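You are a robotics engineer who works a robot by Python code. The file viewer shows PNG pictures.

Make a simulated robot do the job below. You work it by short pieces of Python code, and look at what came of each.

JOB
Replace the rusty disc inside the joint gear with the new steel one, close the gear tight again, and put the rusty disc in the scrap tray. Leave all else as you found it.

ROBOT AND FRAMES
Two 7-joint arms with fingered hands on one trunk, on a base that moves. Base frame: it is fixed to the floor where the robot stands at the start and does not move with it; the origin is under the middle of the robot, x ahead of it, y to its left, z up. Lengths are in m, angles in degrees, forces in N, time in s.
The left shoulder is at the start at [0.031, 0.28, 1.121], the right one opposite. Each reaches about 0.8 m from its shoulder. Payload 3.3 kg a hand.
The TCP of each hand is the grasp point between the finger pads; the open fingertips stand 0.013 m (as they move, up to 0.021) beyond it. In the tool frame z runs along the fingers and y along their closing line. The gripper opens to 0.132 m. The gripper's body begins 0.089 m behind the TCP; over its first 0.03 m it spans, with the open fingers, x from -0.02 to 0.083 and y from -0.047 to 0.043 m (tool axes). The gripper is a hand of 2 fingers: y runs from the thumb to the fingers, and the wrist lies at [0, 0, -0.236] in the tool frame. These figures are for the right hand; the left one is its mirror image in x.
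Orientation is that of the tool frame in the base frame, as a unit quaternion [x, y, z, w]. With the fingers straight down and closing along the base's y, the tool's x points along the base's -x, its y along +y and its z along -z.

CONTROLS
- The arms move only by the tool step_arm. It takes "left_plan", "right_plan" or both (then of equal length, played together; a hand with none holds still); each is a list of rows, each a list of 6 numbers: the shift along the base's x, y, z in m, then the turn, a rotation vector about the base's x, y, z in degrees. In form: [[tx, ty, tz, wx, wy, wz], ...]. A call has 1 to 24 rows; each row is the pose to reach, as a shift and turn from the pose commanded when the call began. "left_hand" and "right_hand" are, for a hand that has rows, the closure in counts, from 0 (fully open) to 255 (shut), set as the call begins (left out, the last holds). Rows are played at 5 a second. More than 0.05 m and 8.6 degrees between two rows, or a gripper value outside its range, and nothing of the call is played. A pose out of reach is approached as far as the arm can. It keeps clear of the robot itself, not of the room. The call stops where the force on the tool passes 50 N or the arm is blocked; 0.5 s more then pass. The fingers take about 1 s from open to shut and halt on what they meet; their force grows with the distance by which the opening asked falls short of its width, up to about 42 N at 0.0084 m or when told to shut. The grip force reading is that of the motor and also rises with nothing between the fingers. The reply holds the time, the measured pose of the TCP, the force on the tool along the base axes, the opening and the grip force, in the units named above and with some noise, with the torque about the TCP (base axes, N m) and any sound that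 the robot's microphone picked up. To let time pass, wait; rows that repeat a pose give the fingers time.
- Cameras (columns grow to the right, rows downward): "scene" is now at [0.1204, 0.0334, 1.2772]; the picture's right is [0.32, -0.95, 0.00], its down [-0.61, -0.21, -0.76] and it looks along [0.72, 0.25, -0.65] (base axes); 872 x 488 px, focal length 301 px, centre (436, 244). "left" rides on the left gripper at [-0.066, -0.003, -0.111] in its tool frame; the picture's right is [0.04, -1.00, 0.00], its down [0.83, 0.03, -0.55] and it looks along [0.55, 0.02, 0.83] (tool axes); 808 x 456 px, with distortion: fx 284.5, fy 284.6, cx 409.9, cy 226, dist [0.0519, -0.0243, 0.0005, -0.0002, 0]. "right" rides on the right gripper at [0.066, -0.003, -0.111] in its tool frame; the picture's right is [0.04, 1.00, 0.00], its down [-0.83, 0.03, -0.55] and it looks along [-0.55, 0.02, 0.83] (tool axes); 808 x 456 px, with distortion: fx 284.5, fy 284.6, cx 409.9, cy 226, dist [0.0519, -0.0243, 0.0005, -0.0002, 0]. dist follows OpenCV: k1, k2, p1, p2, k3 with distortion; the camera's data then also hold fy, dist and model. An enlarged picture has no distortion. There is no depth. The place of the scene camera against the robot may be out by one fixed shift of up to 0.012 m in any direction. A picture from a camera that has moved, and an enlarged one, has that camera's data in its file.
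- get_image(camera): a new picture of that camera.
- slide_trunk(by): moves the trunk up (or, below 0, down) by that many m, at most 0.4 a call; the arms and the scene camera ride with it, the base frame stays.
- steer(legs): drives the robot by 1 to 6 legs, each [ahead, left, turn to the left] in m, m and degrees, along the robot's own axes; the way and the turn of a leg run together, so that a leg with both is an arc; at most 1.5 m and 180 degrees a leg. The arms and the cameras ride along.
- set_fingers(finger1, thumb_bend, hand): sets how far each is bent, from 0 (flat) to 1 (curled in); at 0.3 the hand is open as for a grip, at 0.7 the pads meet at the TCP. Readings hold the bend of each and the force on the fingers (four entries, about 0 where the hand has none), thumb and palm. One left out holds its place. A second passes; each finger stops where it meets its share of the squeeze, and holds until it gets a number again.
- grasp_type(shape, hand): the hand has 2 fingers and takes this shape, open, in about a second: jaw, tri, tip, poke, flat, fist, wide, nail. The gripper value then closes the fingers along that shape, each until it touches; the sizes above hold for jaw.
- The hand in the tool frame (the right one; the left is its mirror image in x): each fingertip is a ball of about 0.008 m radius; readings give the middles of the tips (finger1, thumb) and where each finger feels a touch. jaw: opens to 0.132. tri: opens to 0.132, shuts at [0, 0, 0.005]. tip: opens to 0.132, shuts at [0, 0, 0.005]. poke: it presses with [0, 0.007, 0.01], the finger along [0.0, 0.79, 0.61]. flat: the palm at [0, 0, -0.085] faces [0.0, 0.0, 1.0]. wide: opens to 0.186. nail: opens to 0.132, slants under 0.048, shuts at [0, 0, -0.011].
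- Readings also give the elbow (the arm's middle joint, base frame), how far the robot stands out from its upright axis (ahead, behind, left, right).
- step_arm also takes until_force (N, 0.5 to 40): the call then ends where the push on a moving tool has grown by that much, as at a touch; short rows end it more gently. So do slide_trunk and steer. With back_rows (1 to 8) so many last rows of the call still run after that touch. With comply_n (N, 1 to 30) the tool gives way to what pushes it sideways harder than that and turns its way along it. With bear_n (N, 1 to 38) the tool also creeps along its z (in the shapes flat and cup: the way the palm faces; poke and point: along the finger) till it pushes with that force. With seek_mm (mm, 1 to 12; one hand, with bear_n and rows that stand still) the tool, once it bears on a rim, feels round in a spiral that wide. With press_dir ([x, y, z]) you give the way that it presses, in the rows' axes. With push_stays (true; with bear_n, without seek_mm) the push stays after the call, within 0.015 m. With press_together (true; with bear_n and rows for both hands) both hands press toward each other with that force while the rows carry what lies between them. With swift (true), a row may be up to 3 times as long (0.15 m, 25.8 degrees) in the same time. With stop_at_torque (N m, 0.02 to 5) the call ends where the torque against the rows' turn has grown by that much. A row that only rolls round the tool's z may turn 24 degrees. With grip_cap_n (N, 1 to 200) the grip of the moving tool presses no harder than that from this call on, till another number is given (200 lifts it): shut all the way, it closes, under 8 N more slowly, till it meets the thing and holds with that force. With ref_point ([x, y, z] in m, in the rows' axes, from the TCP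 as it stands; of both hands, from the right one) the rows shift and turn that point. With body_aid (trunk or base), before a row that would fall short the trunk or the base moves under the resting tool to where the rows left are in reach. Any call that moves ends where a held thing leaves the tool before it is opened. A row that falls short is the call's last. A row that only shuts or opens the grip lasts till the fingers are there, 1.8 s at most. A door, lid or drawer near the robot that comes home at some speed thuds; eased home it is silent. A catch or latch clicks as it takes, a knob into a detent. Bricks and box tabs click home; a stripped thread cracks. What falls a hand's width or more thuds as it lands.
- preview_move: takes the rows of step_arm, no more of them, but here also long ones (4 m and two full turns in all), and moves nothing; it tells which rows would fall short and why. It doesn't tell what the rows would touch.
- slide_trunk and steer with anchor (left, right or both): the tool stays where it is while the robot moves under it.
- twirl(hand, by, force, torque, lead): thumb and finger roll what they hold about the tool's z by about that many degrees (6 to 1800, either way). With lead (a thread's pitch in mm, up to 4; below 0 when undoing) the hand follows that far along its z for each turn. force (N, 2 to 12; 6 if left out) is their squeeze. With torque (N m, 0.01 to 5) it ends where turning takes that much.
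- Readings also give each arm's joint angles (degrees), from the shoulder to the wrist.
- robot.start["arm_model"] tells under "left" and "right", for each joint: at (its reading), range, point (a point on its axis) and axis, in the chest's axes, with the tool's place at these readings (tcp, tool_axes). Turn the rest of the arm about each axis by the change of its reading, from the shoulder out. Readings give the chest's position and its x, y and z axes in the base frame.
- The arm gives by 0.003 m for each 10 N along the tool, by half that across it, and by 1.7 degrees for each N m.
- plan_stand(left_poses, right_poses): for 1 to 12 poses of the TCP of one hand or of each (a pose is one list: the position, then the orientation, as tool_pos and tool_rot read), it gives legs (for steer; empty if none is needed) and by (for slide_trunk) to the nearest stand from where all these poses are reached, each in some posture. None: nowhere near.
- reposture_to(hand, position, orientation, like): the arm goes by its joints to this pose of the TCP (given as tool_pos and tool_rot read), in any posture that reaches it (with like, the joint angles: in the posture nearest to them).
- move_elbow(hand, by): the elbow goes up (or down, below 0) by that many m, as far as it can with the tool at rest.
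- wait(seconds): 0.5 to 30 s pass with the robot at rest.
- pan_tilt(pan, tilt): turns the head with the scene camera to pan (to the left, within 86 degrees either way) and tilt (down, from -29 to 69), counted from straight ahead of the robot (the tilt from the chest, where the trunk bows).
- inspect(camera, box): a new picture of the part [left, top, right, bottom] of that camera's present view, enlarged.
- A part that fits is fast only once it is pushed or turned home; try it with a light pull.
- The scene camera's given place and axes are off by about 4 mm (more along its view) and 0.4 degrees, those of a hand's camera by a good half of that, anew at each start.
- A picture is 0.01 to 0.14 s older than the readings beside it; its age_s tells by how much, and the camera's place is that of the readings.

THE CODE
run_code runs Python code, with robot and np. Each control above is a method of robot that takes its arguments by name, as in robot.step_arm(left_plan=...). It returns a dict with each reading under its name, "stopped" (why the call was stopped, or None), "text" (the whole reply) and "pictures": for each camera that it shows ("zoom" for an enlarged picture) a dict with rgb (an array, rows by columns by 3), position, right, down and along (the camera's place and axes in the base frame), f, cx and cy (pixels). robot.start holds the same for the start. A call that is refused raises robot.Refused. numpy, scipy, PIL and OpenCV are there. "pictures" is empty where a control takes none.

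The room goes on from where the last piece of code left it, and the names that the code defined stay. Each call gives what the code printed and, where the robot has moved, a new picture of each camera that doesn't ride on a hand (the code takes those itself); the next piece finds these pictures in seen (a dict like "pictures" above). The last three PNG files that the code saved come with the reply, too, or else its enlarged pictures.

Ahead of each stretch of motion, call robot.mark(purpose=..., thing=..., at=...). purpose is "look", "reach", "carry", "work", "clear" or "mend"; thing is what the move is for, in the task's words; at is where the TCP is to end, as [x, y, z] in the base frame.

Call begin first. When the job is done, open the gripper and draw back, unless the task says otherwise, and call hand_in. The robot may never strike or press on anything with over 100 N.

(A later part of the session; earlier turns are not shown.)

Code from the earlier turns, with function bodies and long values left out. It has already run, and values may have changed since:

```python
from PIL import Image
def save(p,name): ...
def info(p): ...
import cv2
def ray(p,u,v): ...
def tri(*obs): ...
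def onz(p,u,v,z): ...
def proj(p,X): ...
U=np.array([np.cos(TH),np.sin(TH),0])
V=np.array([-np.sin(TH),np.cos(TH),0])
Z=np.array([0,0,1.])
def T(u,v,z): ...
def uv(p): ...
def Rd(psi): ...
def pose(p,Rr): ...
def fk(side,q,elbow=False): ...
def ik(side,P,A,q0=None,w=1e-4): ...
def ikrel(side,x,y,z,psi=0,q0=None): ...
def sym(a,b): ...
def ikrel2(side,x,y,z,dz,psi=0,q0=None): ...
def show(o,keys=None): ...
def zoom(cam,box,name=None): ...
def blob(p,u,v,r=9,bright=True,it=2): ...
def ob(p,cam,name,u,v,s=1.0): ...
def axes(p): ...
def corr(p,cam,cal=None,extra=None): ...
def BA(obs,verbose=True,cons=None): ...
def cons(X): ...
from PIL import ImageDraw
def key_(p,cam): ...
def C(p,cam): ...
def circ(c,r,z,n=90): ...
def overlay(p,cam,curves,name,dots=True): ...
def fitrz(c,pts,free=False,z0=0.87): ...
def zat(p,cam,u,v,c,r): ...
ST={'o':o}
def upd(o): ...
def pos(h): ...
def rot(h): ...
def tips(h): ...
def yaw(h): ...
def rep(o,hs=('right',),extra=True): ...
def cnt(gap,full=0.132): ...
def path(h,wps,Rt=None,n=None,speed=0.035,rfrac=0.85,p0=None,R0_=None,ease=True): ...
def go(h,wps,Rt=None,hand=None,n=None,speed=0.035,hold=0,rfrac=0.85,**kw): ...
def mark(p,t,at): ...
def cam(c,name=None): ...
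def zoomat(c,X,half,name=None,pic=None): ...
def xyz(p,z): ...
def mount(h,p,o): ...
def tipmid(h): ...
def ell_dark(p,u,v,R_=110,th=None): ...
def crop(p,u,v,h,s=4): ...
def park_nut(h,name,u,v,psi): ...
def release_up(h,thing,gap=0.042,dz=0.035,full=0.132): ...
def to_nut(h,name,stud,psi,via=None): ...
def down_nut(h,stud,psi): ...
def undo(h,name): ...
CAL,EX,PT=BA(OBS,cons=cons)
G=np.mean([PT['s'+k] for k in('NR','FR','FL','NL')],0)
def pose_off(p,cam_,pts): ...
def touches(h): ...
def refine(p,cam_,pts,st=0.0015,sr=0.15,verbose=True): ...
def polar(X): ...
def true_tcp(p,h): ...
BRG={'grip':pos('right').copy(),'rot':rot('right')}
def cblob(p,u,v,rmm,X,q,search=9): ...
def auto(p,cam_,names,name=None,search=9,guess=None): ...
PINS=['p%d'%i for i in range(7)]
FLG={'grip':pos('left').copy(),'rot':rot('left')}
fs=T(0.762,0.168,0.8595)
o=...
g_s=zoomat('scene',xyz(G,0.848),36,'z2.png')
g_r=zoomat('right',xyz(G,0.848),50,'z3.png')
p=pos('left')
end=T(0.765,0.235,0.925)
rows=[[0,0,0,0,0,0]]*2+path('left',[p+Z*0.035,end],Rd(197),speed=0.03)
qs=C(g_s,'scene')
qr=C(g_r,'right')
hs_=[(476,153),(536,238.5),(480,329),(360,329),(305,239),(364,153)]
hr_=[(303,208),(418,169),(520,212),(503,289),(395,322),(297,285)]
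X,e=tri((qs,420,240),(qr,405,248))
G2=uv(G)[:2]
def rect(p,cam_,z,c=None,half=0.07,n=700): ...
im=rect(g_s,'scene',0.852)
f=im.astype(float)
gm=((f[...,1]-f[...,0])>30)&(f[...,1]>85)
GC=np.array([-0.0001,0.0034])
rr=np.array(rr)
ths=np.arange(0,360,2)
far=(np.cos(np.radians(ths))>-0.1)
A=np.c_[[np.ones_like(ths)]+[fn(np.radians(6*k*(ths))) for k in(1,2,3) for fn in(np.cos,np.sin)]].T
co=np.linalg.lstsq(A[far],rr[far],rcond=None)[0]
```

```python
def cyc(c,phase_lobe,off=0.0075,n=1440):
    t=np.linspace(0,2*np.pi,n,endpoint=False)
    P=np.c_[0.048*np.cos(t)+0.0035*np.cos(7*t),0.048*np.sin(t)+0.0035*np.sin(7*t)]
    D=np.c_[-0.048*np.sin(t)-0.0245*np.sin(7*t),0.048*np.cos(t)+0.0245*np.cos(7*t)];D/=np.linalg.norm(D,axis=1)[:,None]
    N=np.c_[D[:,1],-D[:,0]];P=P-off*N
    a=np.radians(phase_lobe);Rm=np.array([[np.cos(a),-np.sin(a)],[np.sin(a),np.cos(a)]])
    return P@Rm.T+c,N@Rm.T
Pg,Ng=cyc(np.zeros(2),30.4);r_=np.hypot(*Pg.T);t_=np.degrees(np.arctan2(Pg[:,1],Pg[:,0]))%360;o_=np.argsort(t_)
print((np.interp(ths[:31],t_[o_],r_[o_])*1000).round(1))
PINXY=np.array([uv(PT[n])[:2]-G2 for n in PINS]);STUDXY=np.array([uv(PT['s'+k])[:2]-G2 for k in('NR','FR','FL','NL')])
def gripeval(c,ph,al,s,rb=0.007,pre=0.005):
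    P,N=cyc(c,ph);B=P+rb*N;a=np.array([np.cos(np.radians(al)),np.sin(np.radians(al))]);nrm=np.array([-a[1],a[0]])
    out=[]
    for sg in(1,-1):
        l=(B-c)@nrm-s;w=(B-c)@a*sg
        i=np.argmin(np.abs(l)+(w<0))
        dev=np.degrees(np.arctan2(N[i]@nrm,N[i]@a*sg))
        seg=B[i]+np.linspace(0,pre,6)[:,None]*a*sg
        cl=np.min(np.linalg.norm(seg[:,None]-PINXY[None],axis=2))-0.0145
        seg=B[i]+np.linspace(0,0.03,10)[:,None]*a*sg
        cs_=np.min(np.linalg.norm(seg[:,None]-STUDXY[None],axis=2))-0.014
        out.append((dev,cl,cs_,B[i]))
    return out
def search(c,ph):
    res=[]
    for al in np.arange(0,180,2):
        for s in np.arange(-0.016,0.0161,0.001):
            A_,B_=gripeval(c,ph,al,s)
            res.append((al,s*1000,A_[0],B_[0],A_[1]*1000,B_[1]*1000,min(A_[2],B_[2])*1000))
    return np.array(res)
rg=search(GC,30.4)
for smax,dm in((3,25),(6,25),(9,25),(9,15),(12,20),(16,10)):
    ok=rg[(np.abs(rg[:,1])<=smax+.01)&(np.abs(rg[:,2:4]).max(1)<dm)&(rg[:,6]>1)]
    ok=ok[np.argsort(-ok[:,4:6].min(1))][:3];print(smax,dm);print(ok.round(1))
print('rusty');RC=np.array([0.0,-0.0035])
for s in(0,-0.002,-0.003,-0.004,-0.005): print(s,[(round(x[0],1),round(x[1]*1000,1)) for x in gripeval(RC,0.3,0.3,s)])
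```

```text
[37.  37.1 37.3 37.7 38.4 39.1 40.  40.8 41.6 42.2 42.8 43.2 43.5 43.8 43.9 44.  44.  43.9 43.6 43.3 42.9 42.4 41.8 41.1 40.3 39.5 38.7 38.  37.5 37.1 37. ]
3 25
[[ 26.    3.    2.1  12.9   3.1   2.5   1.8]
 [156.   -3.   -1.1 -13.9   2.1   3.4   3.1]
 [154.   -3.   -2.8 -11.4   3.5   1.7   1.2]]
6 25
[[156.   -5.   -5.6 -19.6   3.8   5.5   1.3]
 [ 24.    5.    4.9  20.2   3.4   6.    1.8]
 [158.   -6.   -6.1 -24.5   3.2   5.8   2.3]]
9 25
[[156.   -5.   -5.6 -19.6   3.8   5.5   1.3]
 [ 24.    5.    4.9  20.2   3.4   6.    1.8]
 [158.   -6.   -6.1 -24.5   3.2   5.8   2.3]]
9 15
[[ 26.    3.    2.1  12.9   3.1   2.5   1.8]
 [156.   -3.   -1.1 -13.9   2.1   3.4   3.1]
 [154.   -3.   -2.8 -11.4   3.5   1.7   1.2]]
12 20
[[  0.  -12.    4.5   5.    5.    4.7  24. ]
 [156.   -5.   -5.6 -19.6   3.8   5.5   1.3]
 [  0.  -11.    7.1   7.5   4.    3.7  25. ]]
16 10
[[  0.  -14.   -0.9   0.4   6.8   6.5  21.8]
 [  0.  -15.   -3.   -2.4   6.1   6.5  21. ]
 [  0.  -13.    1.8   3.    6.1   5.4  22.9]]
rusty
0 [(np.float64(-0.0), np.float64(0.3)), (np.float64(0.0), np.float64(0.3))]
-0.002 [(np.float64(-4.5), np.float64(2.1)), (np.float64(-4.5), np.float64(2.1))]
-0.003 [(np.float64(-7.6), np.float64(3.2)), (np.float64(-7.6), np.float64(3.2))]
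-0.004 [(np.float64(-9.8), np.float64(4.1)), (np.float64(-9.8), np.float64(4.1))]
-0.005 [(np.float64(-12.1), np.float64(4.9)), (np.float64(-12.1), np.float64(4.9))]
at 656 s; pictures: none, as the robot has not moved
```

```python
ev=gripeval(GC,30.4,156,-0.004);print(ev)
mid=(ev[0][3]+ev[1][3])/2;print(mid,np.linalg.norm(ev[0][3]-ev[1][3]))
def GP(xy,z): return T(G2[0]+xy[0],G2[1]+xy[1],z)
GREEN={'mid':mid,'yaw':83.0}
gt=GP(mid,0.8535)
mark('reach','green disc of the joint gear',gt)
o=go('right',[T(0.685,-0.06,0.92),xyz(gt,0.902)-V*0.002,xyz(gt,0.885)],Rd(83),hand=cnt(0.098),hold=2)
a=zoomat('right',xyz(G,0.85),130,'z1.png')
pts=auto(a,'right',['sNR','sFR']+PINS,search=12)
tt=true_tcp(a,'right');print(uv(tt),uv(gt))
overlay(a,'right',[np.array([PT[n] for n in PINS+['sNR','sFR']]),np.array([GP(x,0.852) for x in cyc(GC,30.4,n=200)[0]]),tips('right')+(tt-pos('right'))],'z1.png')
```

```text
[(np.float64(-3.329646026721564), np.float64(0.002947163527316962), np.float64(0.002216755614536563), array([-0.0449,  0.0278])), (np.float64(-16.75306532371328), np.float64(0.004494442424652306), np.float64(0.016509347931499968), array([ 0.0471, -0.0132]))]
[0.0011 0.0073] 0.10071521460012552
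t 658.6 stopped: None
  > left_mean force: [-0.18, 0.08, 0.02]
  > right_mean force: [0.08, 0.25, 0.0]
  > right joints allow a turn about the tool's z of: [150.0, -70.0]
  > stops so far: 1, the hardest at 76 N
  right uvz [0.6652 0.0335 0.8859] yaw 83.0 zaxis [ 0.003 -0.001 -1.   ] F [0.6, -0.2, -0.2] Tq [0.02, 0.01, -0.01] gap 0.0968 grip 0.0 [0.1, 0.0, 0.0, 0.1, 0.0, 0.0]
    tips [[0.0006, 0.0564, 0.0048], [-0.0005, -0.0583, 0.0045]] q [114.8, -12.9, -108.0, 79.6, -71.0, 25.1, 27.4]
refine right [ 1.7 -0.3  0.7] [ 0.02 -0.05 -0.01] res 0.72
{'p0': 0.3, 'p1': 0.2, 'p2': 0.1, 'p3': 0.3, 'p4': 0.4, 'p5': 0.1, 'p6': 0.7}
[0.667  0.0332 0.8866] [0.6674 0.0335 0.8535]
at 659 s; pictures: scene, z1.png
```

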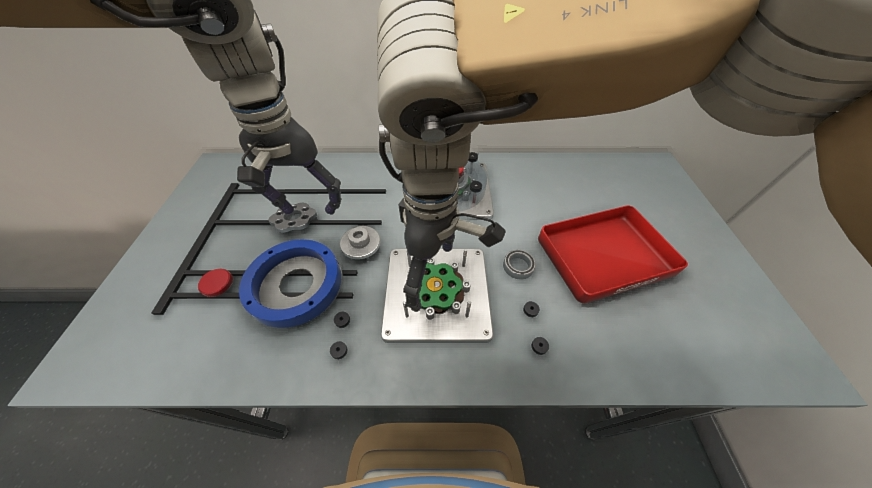

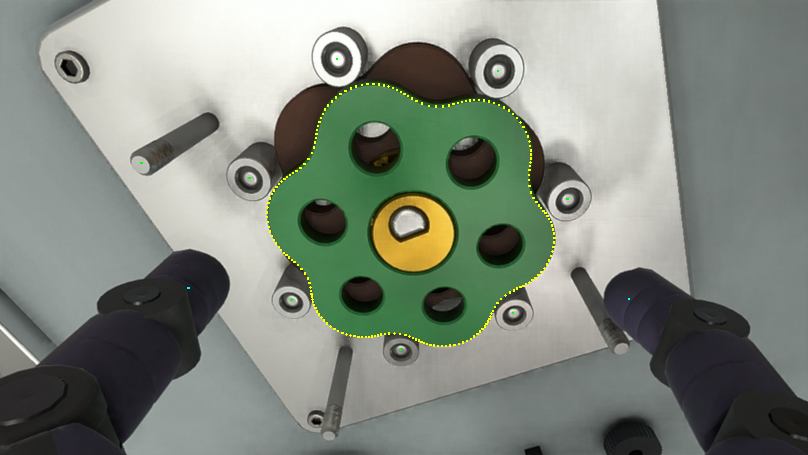

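```python
mesh2=a
d=gt-tt
o=go('right',[pos('right')+d*[1,1,0.4],pos('right')+d],Rd(83),n=6,until_force=3)
a=zoomat('right',xyz(G,0.85),125,'z1.png')
pts=auto(a,'right',['sNR','sFR']+PINS,search=12)
tt=true_tcp(a,'right');print(uv(tt),uv(gt))
for t_ in tips('right')+(tt-pos('right')):
    x=uv(t_)[:2]-G2;print(x,t_[2],'roller',np.linalg.norm(PINXY-x,axis=1).min()-0.0145,'stud',np.linalg.norm(STUDXY-x,axis=1).min()-0.011)
c1=zoomat('scene',xyz(G,0.855),42,'z2.png')
```

```text
t 660.5 stopped: None
  > right joints allow a turn about the tool's z of: [150.0, -70.0]
  > stops so far: 1, the hardest at 76 N
  right uvz [0.6653 0.0336 0.8517] yaw 83.0 zaxis [ 0.001 -0.002 -1.   ] F [0.6, -0.4, -0.5] Tq [-0.03, -0.02, -0.01] gap 0.0968 grip 0.0 [0.1, 0.1, 0.1, 0.0, 0.0, 0.0]
    tips [[0.0006, 0.0564, 0.0048], [-0.0005, -0.0583, 0.0045]] q [110.4, -13.6, -110.4, 78.9, -69.0, 21.4, 27.6]
refine right [1.8 0.2 1.3] [ 0.06 -0.04 -0.02] res 1.08
{'p0': 1.0, 'p1': 0.8, 'p2': 0.5, 'p3': 0.6, 'p4': 0.2, 'p5': 0.3, 'p6': 1.1}
[0.6672 0.0338 0.8531] [0.6674 0.0335 0.8535]
[-0.0509  0.03  ] 0.8482251100324627 roller 0.005439493766170601 stud 0.0059692577097921785
[ 0.0544 -0.0156] 0.8486953742116163 roller 0.007330125683822004 stud 0.020792228647312515
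at 660 s; pictures: scene, z1.png, z2.png
```

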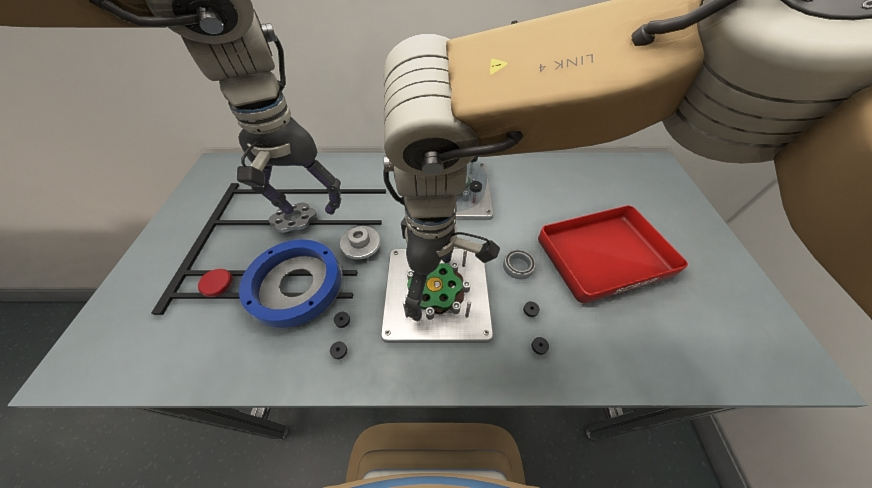

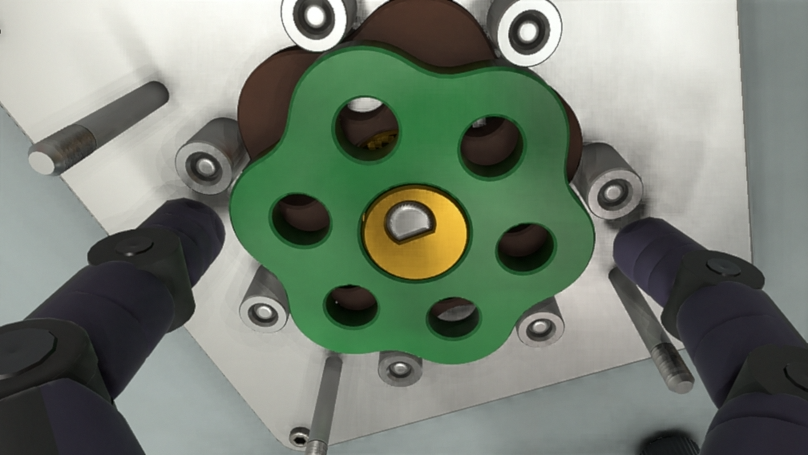

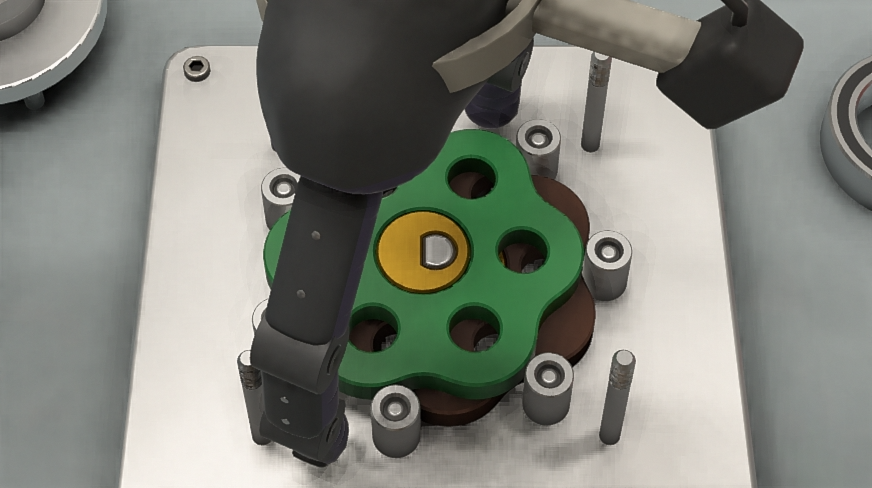

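```python
o=rep(robot.step_arm(right_plan=[[0]*6]*3,right_hand=255,grip_cap_n=14),('right',))
print([t_-np.r_[G2,0] for t_ in touches('right')])
GREEN['grip']=pos('right').copy();GREEN['rot']=rot('right')
GREEN['pic0']=zoomat('right',xyz(G,0.85),125,'z2.png')
gs_=BRG['spot']+T(0.0012,0.004,0);gs_[2]=0.847
mark('carry','green disc of the joint gear',gs_)
rows=[[0,0,z,0,0,0] for z in (0.0015,0.003,0.0045,0.006,0.006,0.006)]
o=rep(robot.step_arm(right_plan=rows,until_force=6),('right',))
print([t_-np.r_[G2,0] for t_ in touches('right')])
a=zoomat('right',xyz(G,0.85),125,'z1.png')
c1=zoomat('scene',xyz(G,0.855),42,'z3.png')
```

```text
t 662.2 stopped: None
  > left_mean force: [-0.11, 0.24, 0.09]
  > right_mean force: [-0.16, 0.03, 1.25]
  > right_touch: [[0.0, 0.0412, 0.0054], [0.0005, -0.0462, 0.0048]]
  > right joints allow a turn about the tool's z of: [150.0, -70.0]
  > stops so far: 1, the hardest at 76 N
  right uvz [0.6656 0.0357 0.8538] yaw 83.1 zaxis [ 0.003 -0.001 -1.   ] F [-0.1, 1.6, 4.0] Tq [0.01, -0.02, 0.03] gap 0.0732 grip 13.7 [12.5, 0.1, 0.0, 0.0, 12.5, 0.0]
    tips [[-0.0001, 0.0434, 0.0051], [0.0, -0.048, 0.0049]] q [110.5, -13.7, -110.3, 78.8, -69.0, 21.5, 27.5]
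[array([-0.0384,  0.0262,  0.8483]), array([ 0.0413, -0.0096,  0.8491])]
t 663.2 stopped: stopped in row 2 (right hand): the force on the tool changed by as much as was asked; the commanded pose now lies on the row's line, as far along as the tool got
  > right_touch: [-, [0.0021, -0.031, 0.0123]]
  > right joints allow a turn about the tool's z of: [150.0, -70.0]
  > stops so far: 1, the hardest at 76 N
  > stopped in row 2 (right hand): the force on the tool changed by as much as was asked; the commanded pose now lies on the row's line, as far along as the tool got
  right uvz [0.6654 0.0356 0.8615] yaw 83.3 zaxis [ 0.014  0.004 -1.   ] F [3.7, 2.3, 11.7] Tq [-0.03, -0.36, 0.07] gap 0.0441 grip 13.5 [0.1, 0.1, 0.0, 0.0, 11.6, 0.1]
    tips [[-0.0003, 0.0209, 0.0008], [0.0001, -0.0292, 0.0018]] q [111.6, -13.4, -109.5, 79.5, -69.2, 21.5, 27.8]
Traceback (most recent call last):
  File "code78", line 10, in <module>
    print([t_-np.r_[G2,0] for t_ in touches('right')])
                                    ~~~~~~~^^^^^^^^^
  File "code42", line 6, in touches
    def touches(h): return [uv(pos(h)+rot(h).apply(t)) for t in ST['o'].get(h+'_touch',[])]
                                      ~~~~~~~~~~~~^^^
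IndexError: tuple index out of range
at 663 s; pictures: scene, z2.png
```

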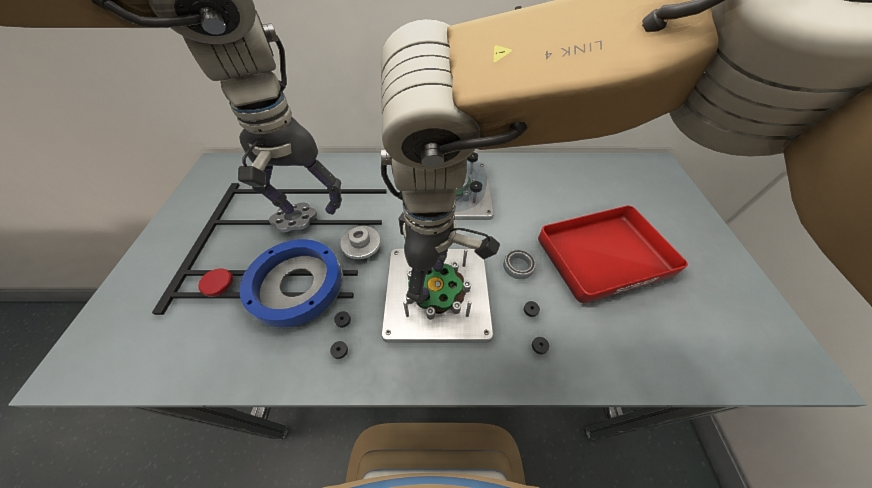

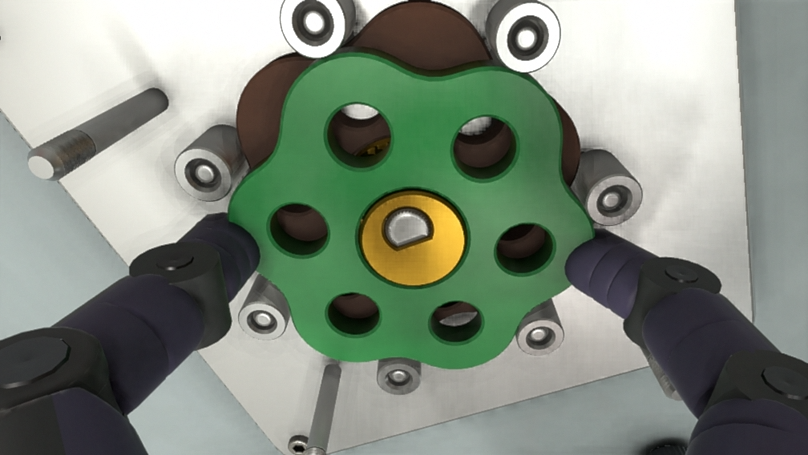

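```python
def touches(h): return [uv(pos(h)+rot(h).apply(t)) if np.ndim(t)==1 and len(t)==3 else None for t in (ST['o'].get(h+'_touch') or [])]
print(ST['o']['right_touch'])
mark('mend','green disc of the joint gear: grip lower and lighter',gt)
o=rep(robot.step_arm(right_plan=[[0,0,0.004,0,0,0],[0,0,0.007,0,0,0]]),('right',))
o=rep(robot.step_arm(right_plan=[[0,0,0,0,0,0]],right_hand=cnt(0.096)),('right',))
a=zoomat('right',xyz(G,0.85),125,'z1.png')
pts=auto(a,'right',['sNR','sFR']+PINS,search=12)
tt=true_tcp(a,'right');print(uv(tt),uv(gt))
overlay(a,'right',[np.array([PT[n] for n in PINS+['sNR','sFR']]),np.array([GP(x,0.852) for x in cyc(GC,30.4,n=200)[0]]),tips('right')+(tt-pos('right'))],'z1.png')
```

```text
[None, [0.0021, -0.031, 0.0123]]
t 664.2 stopped: None
  > right joints allow a turn about the tool's z of: [150.0, -70.0]
  > stops so far: 1, the hardest at 76 N
  right uvz [0.6664 0.0336 0.8613] yaw 83.0 zaxis [ 0.003 -0.003 -1.   ] F [-0.3, -0.8, 4.1] Tq [0.0, -0.03, 0.01] gap 0.013 grip 0.1 [0.0, 0.1, 0.0, 0.0, 0.1, 0.0]
    tips [[-0.0003, 0.0022, -0.0006], [0.0006, -0.009, 0.001]] q [111.5, -13.6, -109.8, 78.7, -69.7, 22.4, 27.3]
t 666.4 stopped: None
  > left_mean force: [-0.18, -0.13, 0.18]
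  > right_mean force: [0.42, -0.06, 3.43]
  > right joints allow a turn about the tool's z of: [150.0, -70.0]
  > stops so far: 1, the hardest at 76 N
  right uvz [0.6667 0.0338 0.8614] yaw 83.0 zaxis [ 0.001 -0.002 -1.   ] F [0.0, 0.2, 0.4] Tq [-0.01, -0.01, 0.0] gap 0.0993 grip 0.0 [0.0, 0.0, 0.0, 0.0, 0.0, 0.0]
    tips [[-0.0006, 0.0564, 0.0057], [0.0, -0.0568, 0.0048]] q [111.5, -13.6, -109.8, 78.5, -69.6, 22.5, 27.2]
refine right [0.4 0.6 0.3] [ 0.17  0.02 -0.04] res 1.7999999999999998
{'sFR': 2.1, 'p0': 0.1, 'p1': 1.2, 'p2': 0.7, 'p3': 0.5, 'p4': 0.3, 'p5': 0.4, 'p6': 1.7}
[0.6672 0.0347 0.8619] [0.6674 0.0335 0.8535]
at 666 s; pictures: scene, z1.png
```

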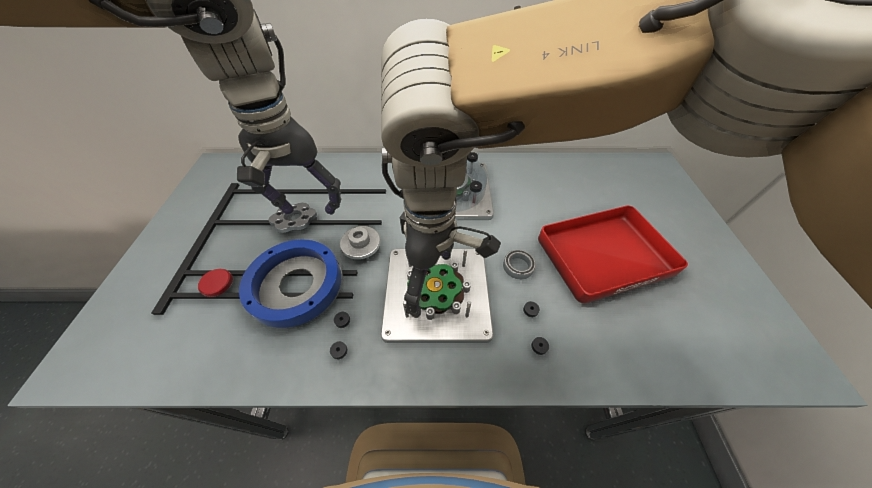

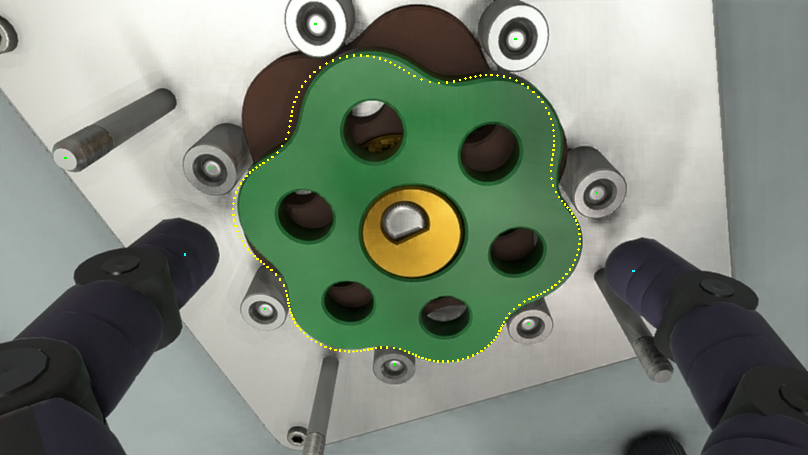

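```python
from scipy.optimize import minimize
from scipy.ndimage import map_coordinates
def disc_pts(c,ph,hole_ph,rh=0.0072,rbore=0.0135,n=360):
    P,N=cyc(np.asarray(c),ph,n=n);Ps=[P-N*0.0002];Ns=[N]
    t=np.linspace(0,2*np.pi,40,endpoint=False);e=np.c_[np.cos(t),np.sin(t)]
    for k in range(6):
        a_=np.radians(ph+hole_ph+60*k);Ps.append(c+0.0277*np.array([np.cos(a_),np.sin(a_)])+rh*e);Ns.append(-e)
    if rbore: Ps.append(c+rbore*e);Ns.append(-e)
    return np.vstack(Ps),np.vstack(Ns)
def fitdisc(p,cam_,z,c0,ph0,hole_ph,origin=None,feat=None,**kw):
    origin=G2 if origin is None else origin
    im=rect(p,cam_,z,origin).astype(np.float32)
    F=im if feat is None else feat(im)[...,None]
    def score(x,Fb):
        P,N=disc_pts(np.array(x[:2])/1000,x[2],hole_ph,**kw);s=0
        def smp(Q): return np.stack([map_coordinates(Fb[...,k],[(0.07-Q[:,0])/0.0002-.5,(0.07-Q[:,1])/0.0002-.5],order=1) for k in range(Fb.shape[2])],1)
        d=smp(P-N*0.0004)-smp(P+N*0.0004)
        return -np.mean(np.sqrt(np.linalg.norm(d,axis=1))) if feat is None else -np.mean(np.clip(d,-20,40))
    x=np.r_[np.array(c0)*1000,ph0]
    for sg in(5,2.5,1.2):
        Fb=cv2.GaussianBlur(F,(0,0),sg).reshape(F.shape)
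        x=minimize(score,x,args=(Fb,),method='Nelder-Mead',options=dict(initial_simplex=x+np.r_[np.zeros((1,3)),np.diag([.7,.7,1.2])],xatol=.02,fatol=1e-4)).x
    return x[:2]/1000,x[2]
def drawrect(p,cam_,z,curves,origin=None):
    im=Image.fromarray(rect(p,cam_,z,origin));d=ImageDraw.Draw(im)
    for cv,col in zip(curves,['yellow','cyan','magenta','lime']):
        for q_ in cv:
            y,x=(0.07-q_[0])/0.0002,(0.07-q_[1])/0.0002;d.point([x-.5,y-.5],fill=col)
    return np.asarray(im)
gfeat=lambda im: im[...,1]-im[...,0]*0.7
GC,GPH=fitdisc(a,'right',0.852,GC,30.4,0,feat=gfeat);print(GC,GPH,np.degrees(np.arctan2(GC[1],GC[0])))
print(fitdisc(mesh2,'right',0.852,GC,30.4,0,feat=gfeat))
Image.fromarray(drawrect(a,'right',0.852,[disc_pts(GC,GPH,0)[0],PINXY])).save('z1.png')
for al in(154,156,158):
  for s in(-0.003,-0.004,-0.005): print(al,s,[(round(x[0],1),round(x[1]*1000,1),round(x[2]*1000,1)) for x in gripeval(GC,GPH,al,s,rb=0.0055)])
```

```text
[-0.001   0.0034] 27.63345496932775 106.80968279548996
(array([-0.0002,  0.0029]), np.float64(30.254451841105514))
154 -0.003 [(np.float64(0.4), np.float64(2.9), np.float64(1.7)), (np.float64(-16.0), np.float64(1.2), np.float64(12.8))]
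154 -0.004 [(np.float64(-2.6), np.float64(4.0), np.float64(0.6)), (np.float64(-18.8), np.float64(2.2), np.float64(13.8))]
154 -0.005 [(np.float64(-4.9), np.float64(4.8), np.float64(-0.3)), (np.float64(-21.7), np.float64(3.2), np.float64(14.8))]
156 -0.003 [(np.float64(2.9), np.float64(1.2), np.float64(3.8)), (np.float64(-19.0), np.float64(3.0), np.float64(15.1))]
156 -0.004 [(np.float64(-0.1), np.float64(2.3), np.float64(2.6)), (np.float64(-21.7), np.float64(4.0), np.float64(16.1))]
156 -0.005 [(np.float64(-2.3), np.float64(3.1), np.float64(1.8)), (np.float64(-25.1), np.float64(5.1), np.float64(17.2))]
158 -0.003 [(np.float64(5.4), np.float64(-0.5), np.float64(5.8)), (np.float64(-21.7), np.float64(4.7), np.float64(17.3))]
158 -0.004 [(np.float64(2.4), np.float64(0.7), np.float64(4.7)), (np.float64(-24.4), np.float64(5.6), np.float64(18.2))]
158 -0.005 [(np.float64(0.2), np.float64(1.5), np.float64(3.8)), (np.float64(-27.5), np.float64(6.1), np.float64(19.3))]
at 666 s; pictures: z1.png
```

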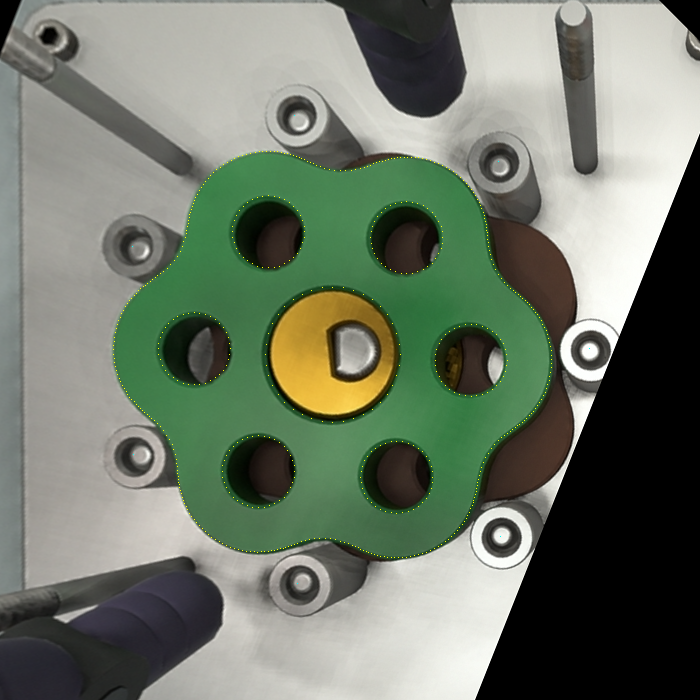

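```python
from matplotlib.path import Path as MPath
```

```text
Traceback (most recent call last):
  File "code81", line 2, in <module>
    from matplotlib.path import Path as MPath
ModuleNotFoundError: No module named 'matplotlib'
at 666 s; pictures: none, as the robot has not moved
```

```python
bfeat=lambda im: im[...,0]-im[...,1]
RC=-GC;RPH=GPH-30
Image.fromarray(drawrect(a,'right',0.8423,[cyc(RC,RPH)[0]])).save('z1.png')
Pr,Nr=cyc(RC,RPH)
def zmin(B):
    d=np.linalg.norm(Pr-B,axis=1);i=d.argmin();sd=(B-Pr[i])@Nr[i]
    return 0.8423+(np.sqrt(max(0,0.008**2-max(sd,0)**2)) if sd<0.008 else -0.001)
res=[]
for al in np.arange(0,180,2):
    for s in np.arange(-0.018,0.0181,0.001):
        A_,B_=gripeval(GC,GPH,al,s,rb=0.0055,pre=0.006)
        res.append((al,s*1000,A_[0],B_[0],A_[1]*1000,B_[1]*1000,min(A_[2],B_[2])*1000,zmin(A_[3])*1000,zmin(B_[3])*1000))
res=np.array(res)
ok=res[(np.abs(res[:,2:4]).max(1)<22)&(res[:,4:6].min(1)>1.8)&(res[:,6]>1)]
print(ok[np.argsort(ok[:,7:9].max(1))][:60].round(1))
```

```text
[[ 26.    2.    3.1   7.4   1.9   1.8   2.4 841.3 843.6]
 [ 26.    3.    5.4   9.7   2.8   2.6   1.6 841.3 844.7]
 [ 24.    4.    5.9  15.1   2.2   5.3   2.6 841.3 846.6]
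 [ 24.    5.    8.2  18.    3.1   6.3   1.8 841.3 847.1]
 [178.   16.    5.8   5.2   6.9   2.3  18.2 847.4 850.1]
 [176.   14.   -1.8   2.4   3.3   2.5  18.3 848.6 850.1]
 [  0.  -17.   -5.7 -11.1   2.8   4.5  18.8 850.1 846.2]
 [  2.  -18.   -6.3 -15.8   3.3   2.1  16.9 850.2 844.1]
 [178.   15.    3.    2.3   5.9   3.3  19.2 847.8 850.2]
 [176.   13.   -4.4  -0.3   2.4   3.5  19.4 848.8 850.2]
 [  0.  -16.   -3.   -8.2   3.7   5.6  19.9 850.2 846.7]
 [156.   -4.   -0.1 -21.7   2.3   4.    2.6 841.3 850.2]
 [178.   14.    0.9  -0.4   5.1   4.2  20.3 848.1 850.2]
 [  2.  -17.   -3.6 -13.6   4.2   2.9  17.7 850.2 845. ]
 [  0.  -15.   -0.3  -5.3   4.7   6.6  20.9 850.3 847.2]
 [  2.  -16.   -0.9 -10.6   5.2   4.   18.8 850.3 845.8]
 [178.   13.   -1.8  -3.1   4.1   5.2  21.3 848.4 850.3]
 [  0.  -14.    2.4  -3.1   5.6   6.6  21.9 850.3 847.6]
 [178.   12.   -4.5  -5.7   3.1   6.1  22.2 848.7 850.3]
 [  2.  -15.    2.3  -7.6   6.3   5.1  19.9 850.3 846.5]
 [  4.  -13.    9.3  -4.9   2.7   5.3  20.2 850.3 846.6]
 [  4.  -14.    6.8  -7.9   3.7   4.3  19.1 850.3 846. ]
 [  4.  -16.    1.5 -13.1   5.7   2.4  17.1 850.3 844.4]
 [  4.  -15.    4.  -10.1   4.8   3.5  18.2 850.3 845.4]
 [  2.  -11.   12.3   3.1   2.5   5.1  23.9 850.3 848.1]
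 [  2.  -12.    9.8   0.3   3.4   6.1  22.9 850.3 847.7]
 [  2.  -13.    7.1  -2.6   4.5   6.8  21.8 850.3 847.3]
 [  2.  -14.    4.8  -5.5   5.4   5.8  20.7 850.3 846.9]
 [  0.  -10.   12.9   7.8   3.2   2.6  25.8 850.3 848.8]
 [  0.  -11.   10.8   5.1   4.    3.6  25.  850.3 848.5]
 [  0.  -12.    8.    2.5   5.    4.6  23.9 850.3 848.3]
 [  0.  -13.    4.9  -0.3   6.2   5.6  22.8 850.3 847.9]
 [102.  -11.  -10.6 -19.5   8.3   5.5  11.5 841.3 850.3]
 [102.  -12.  -13.6 -10.4   7.5   4.4  10.5 841.3 850.3]
 [102.  -13.  -16.6  -2.5   6.4   3.4   9.5 841.3 850.3]
 [102.  -14.  -18.9   2.9   5.6   2.4   8.5 841.3 850.3]
 [100.  -13.  -19.2 -16.3   4.8   4.9  11.5 841.3 850.3]
 [100.  -14.  -21.4  -7.7   4.    3.9  10.5 841.3 850.3]
 [  6.  -14.    8.7 -10.3   2.    2.6  17.3 850.3 844.7]
 [  6.  -15.    6.3 -12.6   2.9   1.8  16.4 850.3 843.6]
 [106.   -8.    1.8 -16.8   2.4   5.6  10.3 841.3 850.3]
 [106.   -9.   -0.4  -7.7   3.2   4.6   9.3 841.3 850.3]
 [106.  -10.   -3.3   0.5   4.3   3.5   8.3 841.3 850.3]
 [106.  -11.   -6.3   6.3   5.3   2.5   7.3 841.3 850.3]
 [104.  -10.   -5.8 -13.6   5.9   5.   10.4 841.3 850.3]
 [104.  -11.   -8.8  -4.8   7.    4.    9.4 841.3 850.3]
 [104.  -13.  -14.1   6.4   8.    2.    7.4 841.3 850.3]
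 [104.  -12.  -11.1   2.1   7.8   3.    8.4 841.3 850.3]
 [178.   11.   -7.7  -8.2   1.9   5.8  23.1 849.  850.3]
 [108.  -10.   -0.9   9.9   2.7   2.1   6.1 841.3 850.3]]
at 666 s; pictures: z1.png
```

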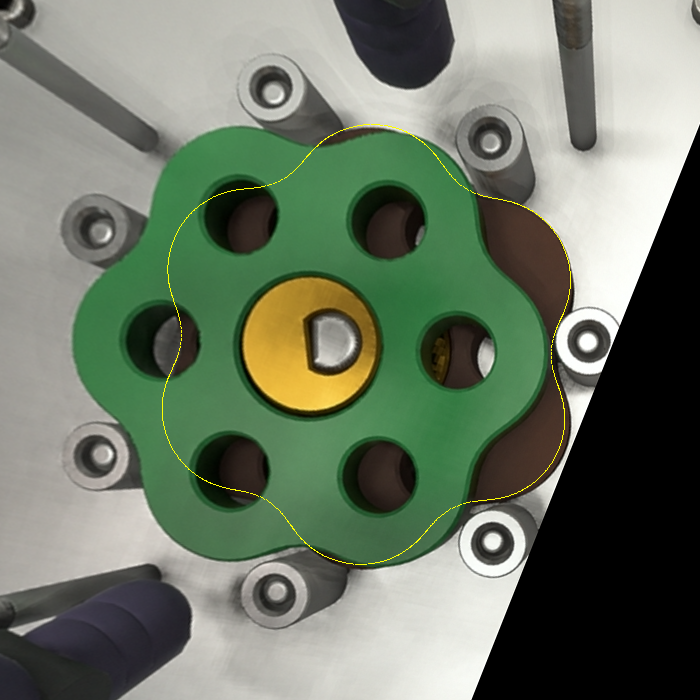

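```python
AL=25.5;ev=gripeval(GC,GPH,AL,0.0032,rb=0.0055);print(ev,zmin(ev[0][3]),zmin(ev[1][3]))
mid=(ev[0][3]+ev[1][3])/2
psi=17+AL+90
GREEN={'mid':mid,'yaw':psi,'c':GC.copy(),'ph':GPH}
gt=GP(mid,0.8515)
mark('mend','green disc of the joint gear: grip on a free line',gt)
d=gt-tt;p=pos('right')
rv=(Rd(psi)*rot('right').inv()).as_rotvec(degrees=True)
rows=[[0,0,0.005,0,0,0]]+[list(np.r_[d[:2]*k,z])+list(rv*k) for k,z in zip((0.04,0.18,0.34,0.5,0.66,0.82,0.95,1,1,1),(0.010,0.012,0.012,0.012,0.012,0.012,0.012,0.010,0.010,0.010))]
print(robot.preview_move(right_plan=rows)['text'])
o=rep(robot.step_arm(right_plan=rows),('right',))
a=zoomat('right',xyz(G,0.85),125,'z1.png')
pts=auto(a,'right',['sNR','sFR']+PINS,search=12)
tt=true_tcp(a,'right');print(uv(tt),uv(gt))
print(fitdisc(a,'right',0.852,GC,GPH,0,feat=gfeat))
overlay(a,'right',[np.array([PT[n] for n in PINS+['sNR','sFR']]),np.array([GP(x,0.852) for x in cyc(GC,GPH,n=200)[0]]),tips('right')+(tt-pos('right'))],'z1.png')
```

```text
[(np.float64(5.916382207546712), np.float64(0.0027794312205828026), np.float64(0.0016939464032522961), array([0.0421, 0.0276])), (np.float64(11.416833474078196), np.float64(0.003464976487470203), np.float64(0.015241850790780056), array([-0.0467, -0.0148]))] 0.8413 0.8454259529612242
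every row is in reach
right fingertips at the last pose, as now bent (base frame): [[0.582, 0.186, 0.867], [0.667, 0.263, 0.866]]
t 668.7 stopped: None
  > left_mean force: [-0.12, 0.25, 0.01]
  > right_mean force: [-0.26, 0.11, 0.47]
  > right joints allow a turn about the tool's z of: [200.0, -30.0]
  > stops so far: 1, the hardest at 76 N
  right uvz [0.6641 0.0321 0.8724] yaw 132.2 zaxis [-0.004 -0.002 -1.   ] F [0.3, -0.6, 0.0] Tq [-0.01, 0.0, -0.04] gap 0.0964 grip 0.0 [0.0, 0.1, 0.0, 0.0, 0.0, 0.1]
    tips [[0.0003, 0.0563, 0.005], [0.0, -0.0568, 0.0048]] q [117.8, -14.2, -115.5, 82.4, -61.3, 28.4, -16.8]
refine right [1.3 1.2 0.2] [-0.   -0.02 -0.04] res 1.7999999999999998
{'p0': 1.1, 'p1': 1.2, 'p2': 0.9, 'p3': 1.9, 'p4': 0.9, 'p5': 0.2, 'p6': 1.0}
[0.6655 0.0333 0.8725] [0.664  0.0326 0.8515]
(array([-0.0009,  0.0036]), np.float64(27.93875316570222))
at 669 s; pictures: scene, z1.png
```

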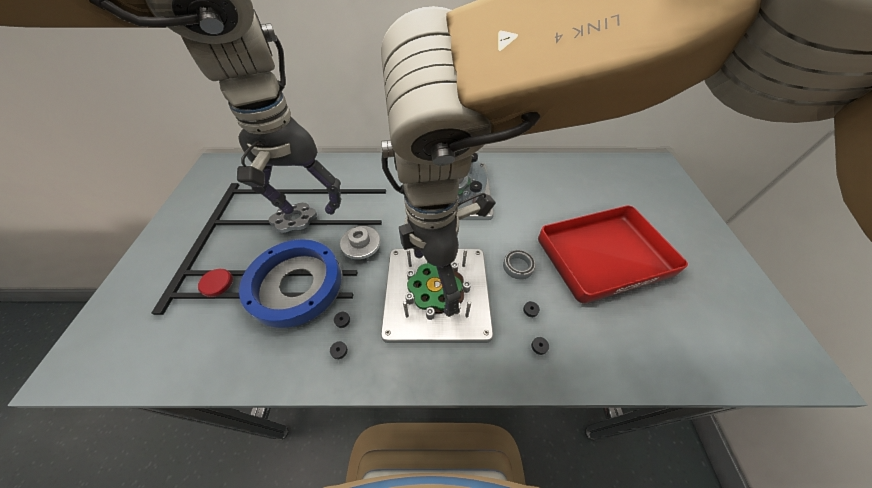

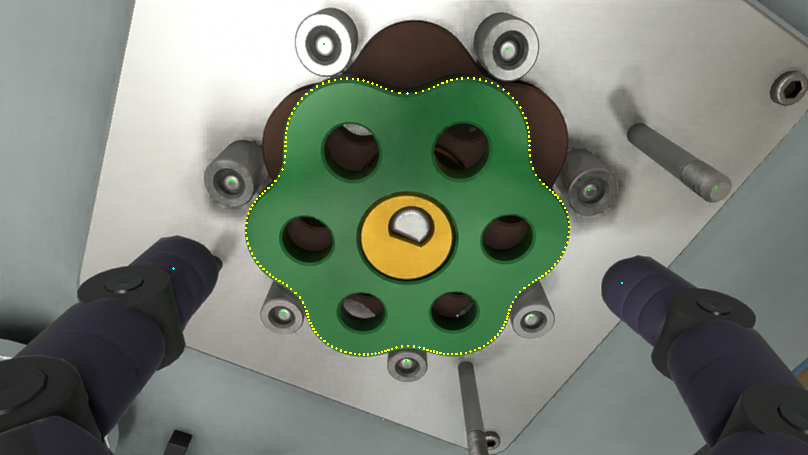

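```python
def rel(ts): return [None if t_ is None else (t_-np.r_[G2,0]).round(4) for t_ in ts]
d=gt-tt
o=go('right',[pos('right')+d*[1,1,0.4],pos('right')+d],Rd(psi),n=5,until_force=3)
if not o['stopped']:
    o=rep(robot.step_arm(right_plan=[[0]*6]*4,right_hand=cnt(0.077),grip_cap_n=5),('right',))
    print(rel(touches('right')))
a=zoomat('right',xyz(G,0.85),125,'z1.png')
pts=auto(a,'right',['sNR','sFR']+PINS,search=12)
tt=true_tcp(a,'right');print(uv(tt),uv(gt))
c1=zoomat('scene',xyz(G,0.855),42,'z3.png')
```

```text
t 670.1 stopped: None
  > right joints allow a turn about the tool's z of: [200.0, -30.0]
  > stops so far: 1, the hardest at 76 N
  right uvz [0.6605 0.0325 0.8507] yaw 132.6 zaxis [ 0.001  0.004 -1.   ] F [0.1, -0.7, -0.1] Tq [-0.01, 0.0, -0.01] gap 0.0964 grip 0.1 [0.0, 0.0, 0.0, 0.0, 0.0, 0.0]
    tips [[0.0003, 0.0563, 0.005], [0.0, -0.0568, 0.0048]] q [115.0, -14.2, -116.6, 83.3, -59.9, 24.8, -16.2]
t 672.2 stopped: None
  > left_mean force: [-0.03, -0.05, 0.0]
  > right_mean force: [-0.08, 0.85, 0.57]
  > right_touch: [[0.0022, 0.0415, 0.0053], [0.0009, -0.047, 0.0054]]
  > right joints allow a turn about the tool's z of: [200.0, -30.0]
  > stops so far: 1, the hardest at 76 N
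  right uvz [0.6607 0.0329 0.8506] yaw 132.6 zaxis [ 0.001  0.004 -1.   ] F [-0.8, 1.9, 0.0] Tq [0.0, 0.0, 0.02] gap 0.0766 grip 1.3 [1.8, 0.1, 0.0, 0.0, 2.6, 0.0]
    tips [[0.0008, 0.045, 0.0051], [0.0001, -0.0499, 0.0052]] q [115.0, -14.2, -116.6, 83.2, -59.8, 24.9, -16.3]
[array([-0.0421, -0.0132,  0.8452]), array([0.0371, 0.0262, 0.8453])]
refine right [0.6 0.6 1.8] [-0.02 -0.   -0.05] res 1.68
{'p0': 1.1, 'p1': 1.7, 'p2': 1.3, 'p3': 1.8, 'p4': 0.9, 'p5': 0.7, 'p6': 0.8}
[0.6613 0.0335 0.8524] [0.664  0.0326 0.8515]
at 672 s; pictures: scene, z1.png, z3.png
```

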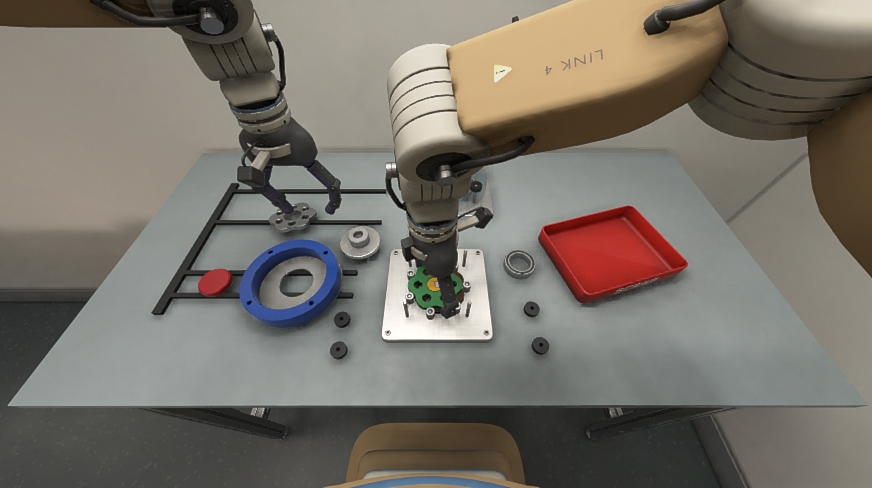

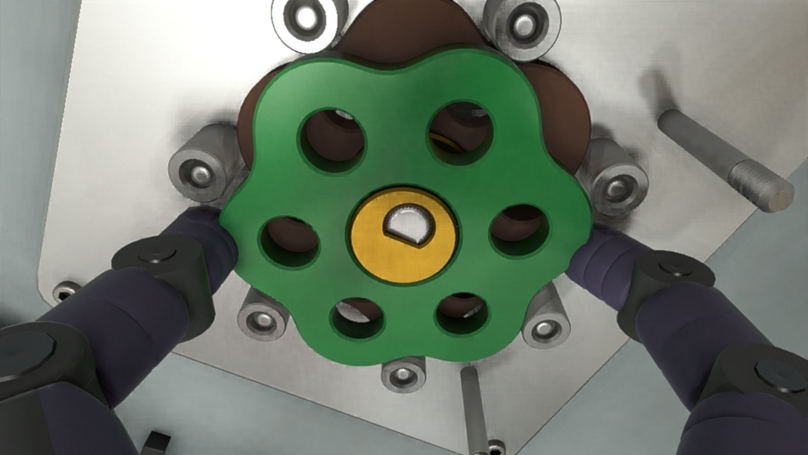

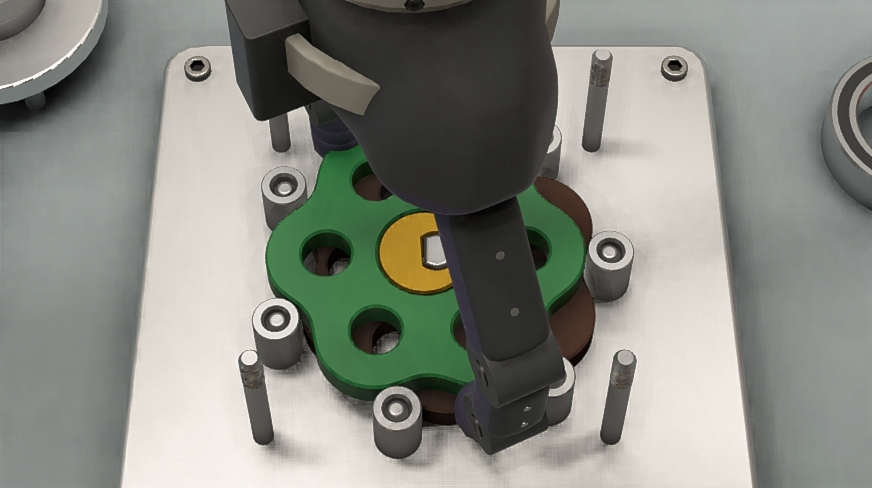

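```python
o=rep(robot.step_arm(right_plan=[[0]*6]*2,right_hand=cnt(0.071),grip_cap_n=5),('right',))
print(rel(touches('right')))
GREEN['grip']=pos('right').copy();GREEN['rot']=rot('right')
mark('carry','green disc of the joint gear',gs_)
rows=[[0,0,z,0,0,0] for z in (0.0015,0.003,0.0045,0.006,0.006,0.006)]
o=rep(robot.step_arm(right_plan=rows,until_force=5),('right',))
print(rel(touches('right')))
a=zoomat('right',xyz(G,0.85),125,'z1.png')
c1=zoomat('scene',xyz(G,0.855),42,'z3.png')
```

```text
t 673.1 stopped: None
  > left_mean force: [0.23, -0.09, 0.0]
  > right_mean force: [-0.54, 2.76, 1.97]
  > right_touch: [[0.0005, 0.0399, 0.0095], [-0.0004, -0.046, 0.0045]]
  > right joints allow a turn about the tool's z of: [200.0, -30.0]
  > stops so far: 1, the hardest at 76 N
  right uvz [0.6603 0.035  0.8514] yaw 132.6 zaxis [-0.     0.006 -1.   ] F [-0.2, 5.1, 3.9] Tq [-0.08, 0.1, -0.02] gap 0.0712 grip 4.2 [7.1, 0.0, 0.0, 0.0, 6.4, 0.0]
    tips [[-0.0002, 0.0414, 0.0036], [0.0002, -0.0491, 0.0046]] q [115.0, -14.3, -116.6, 83.0, -59.8, 25.1, -16.5]
[array([-0.0418, -0.0089,  0.8418]), array([0.0352, 0.0291, 0.847 ])]
t 674.4 stopped: stopped in row 4 (right hand): the force on the tool changed by as much as was asked; the commanded pose now lies on the row's line, as far along as the tool got
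  > right_touch: [[0.0016, 0.0402, 0.008], [-0.0002, -0.0456, 0.0046]]
  > right joints allow a turn about the tool's z of: [200.0, -40.0]
  > stops so far: 1, the hardest at 76 N
  > stopped in row 4 (right hand): the force on the tool changed by as much as was asked; the commanded pose now lies on the row's line, as far along as the tool got
  right uvz [0.6624 0.0338 0.852 ] yaw 132.6 zaxis [-0.002  0.004 -1.   ] F [-0.6, 4.4, 0.4] Tq [-0.08, 0.07, -0.04] gap 0.0721 grip 4.1 [6.1, 0.1, 0.0, 0.0, 6.1, 0.1]
    tips [[0.0004, 0.041, 0.0056], [0.0002, -0.0491, 0.0046]] q [115.2, -14.2, -116.4, 83.1, -60.0, 25.3, -16.5]
[array([-0.0395, -0.0112,  0.844 ]), array([0.0371, 0.0275, 0.8474])]
at 674 s; pictures: scene, z1.png, z3.png
```

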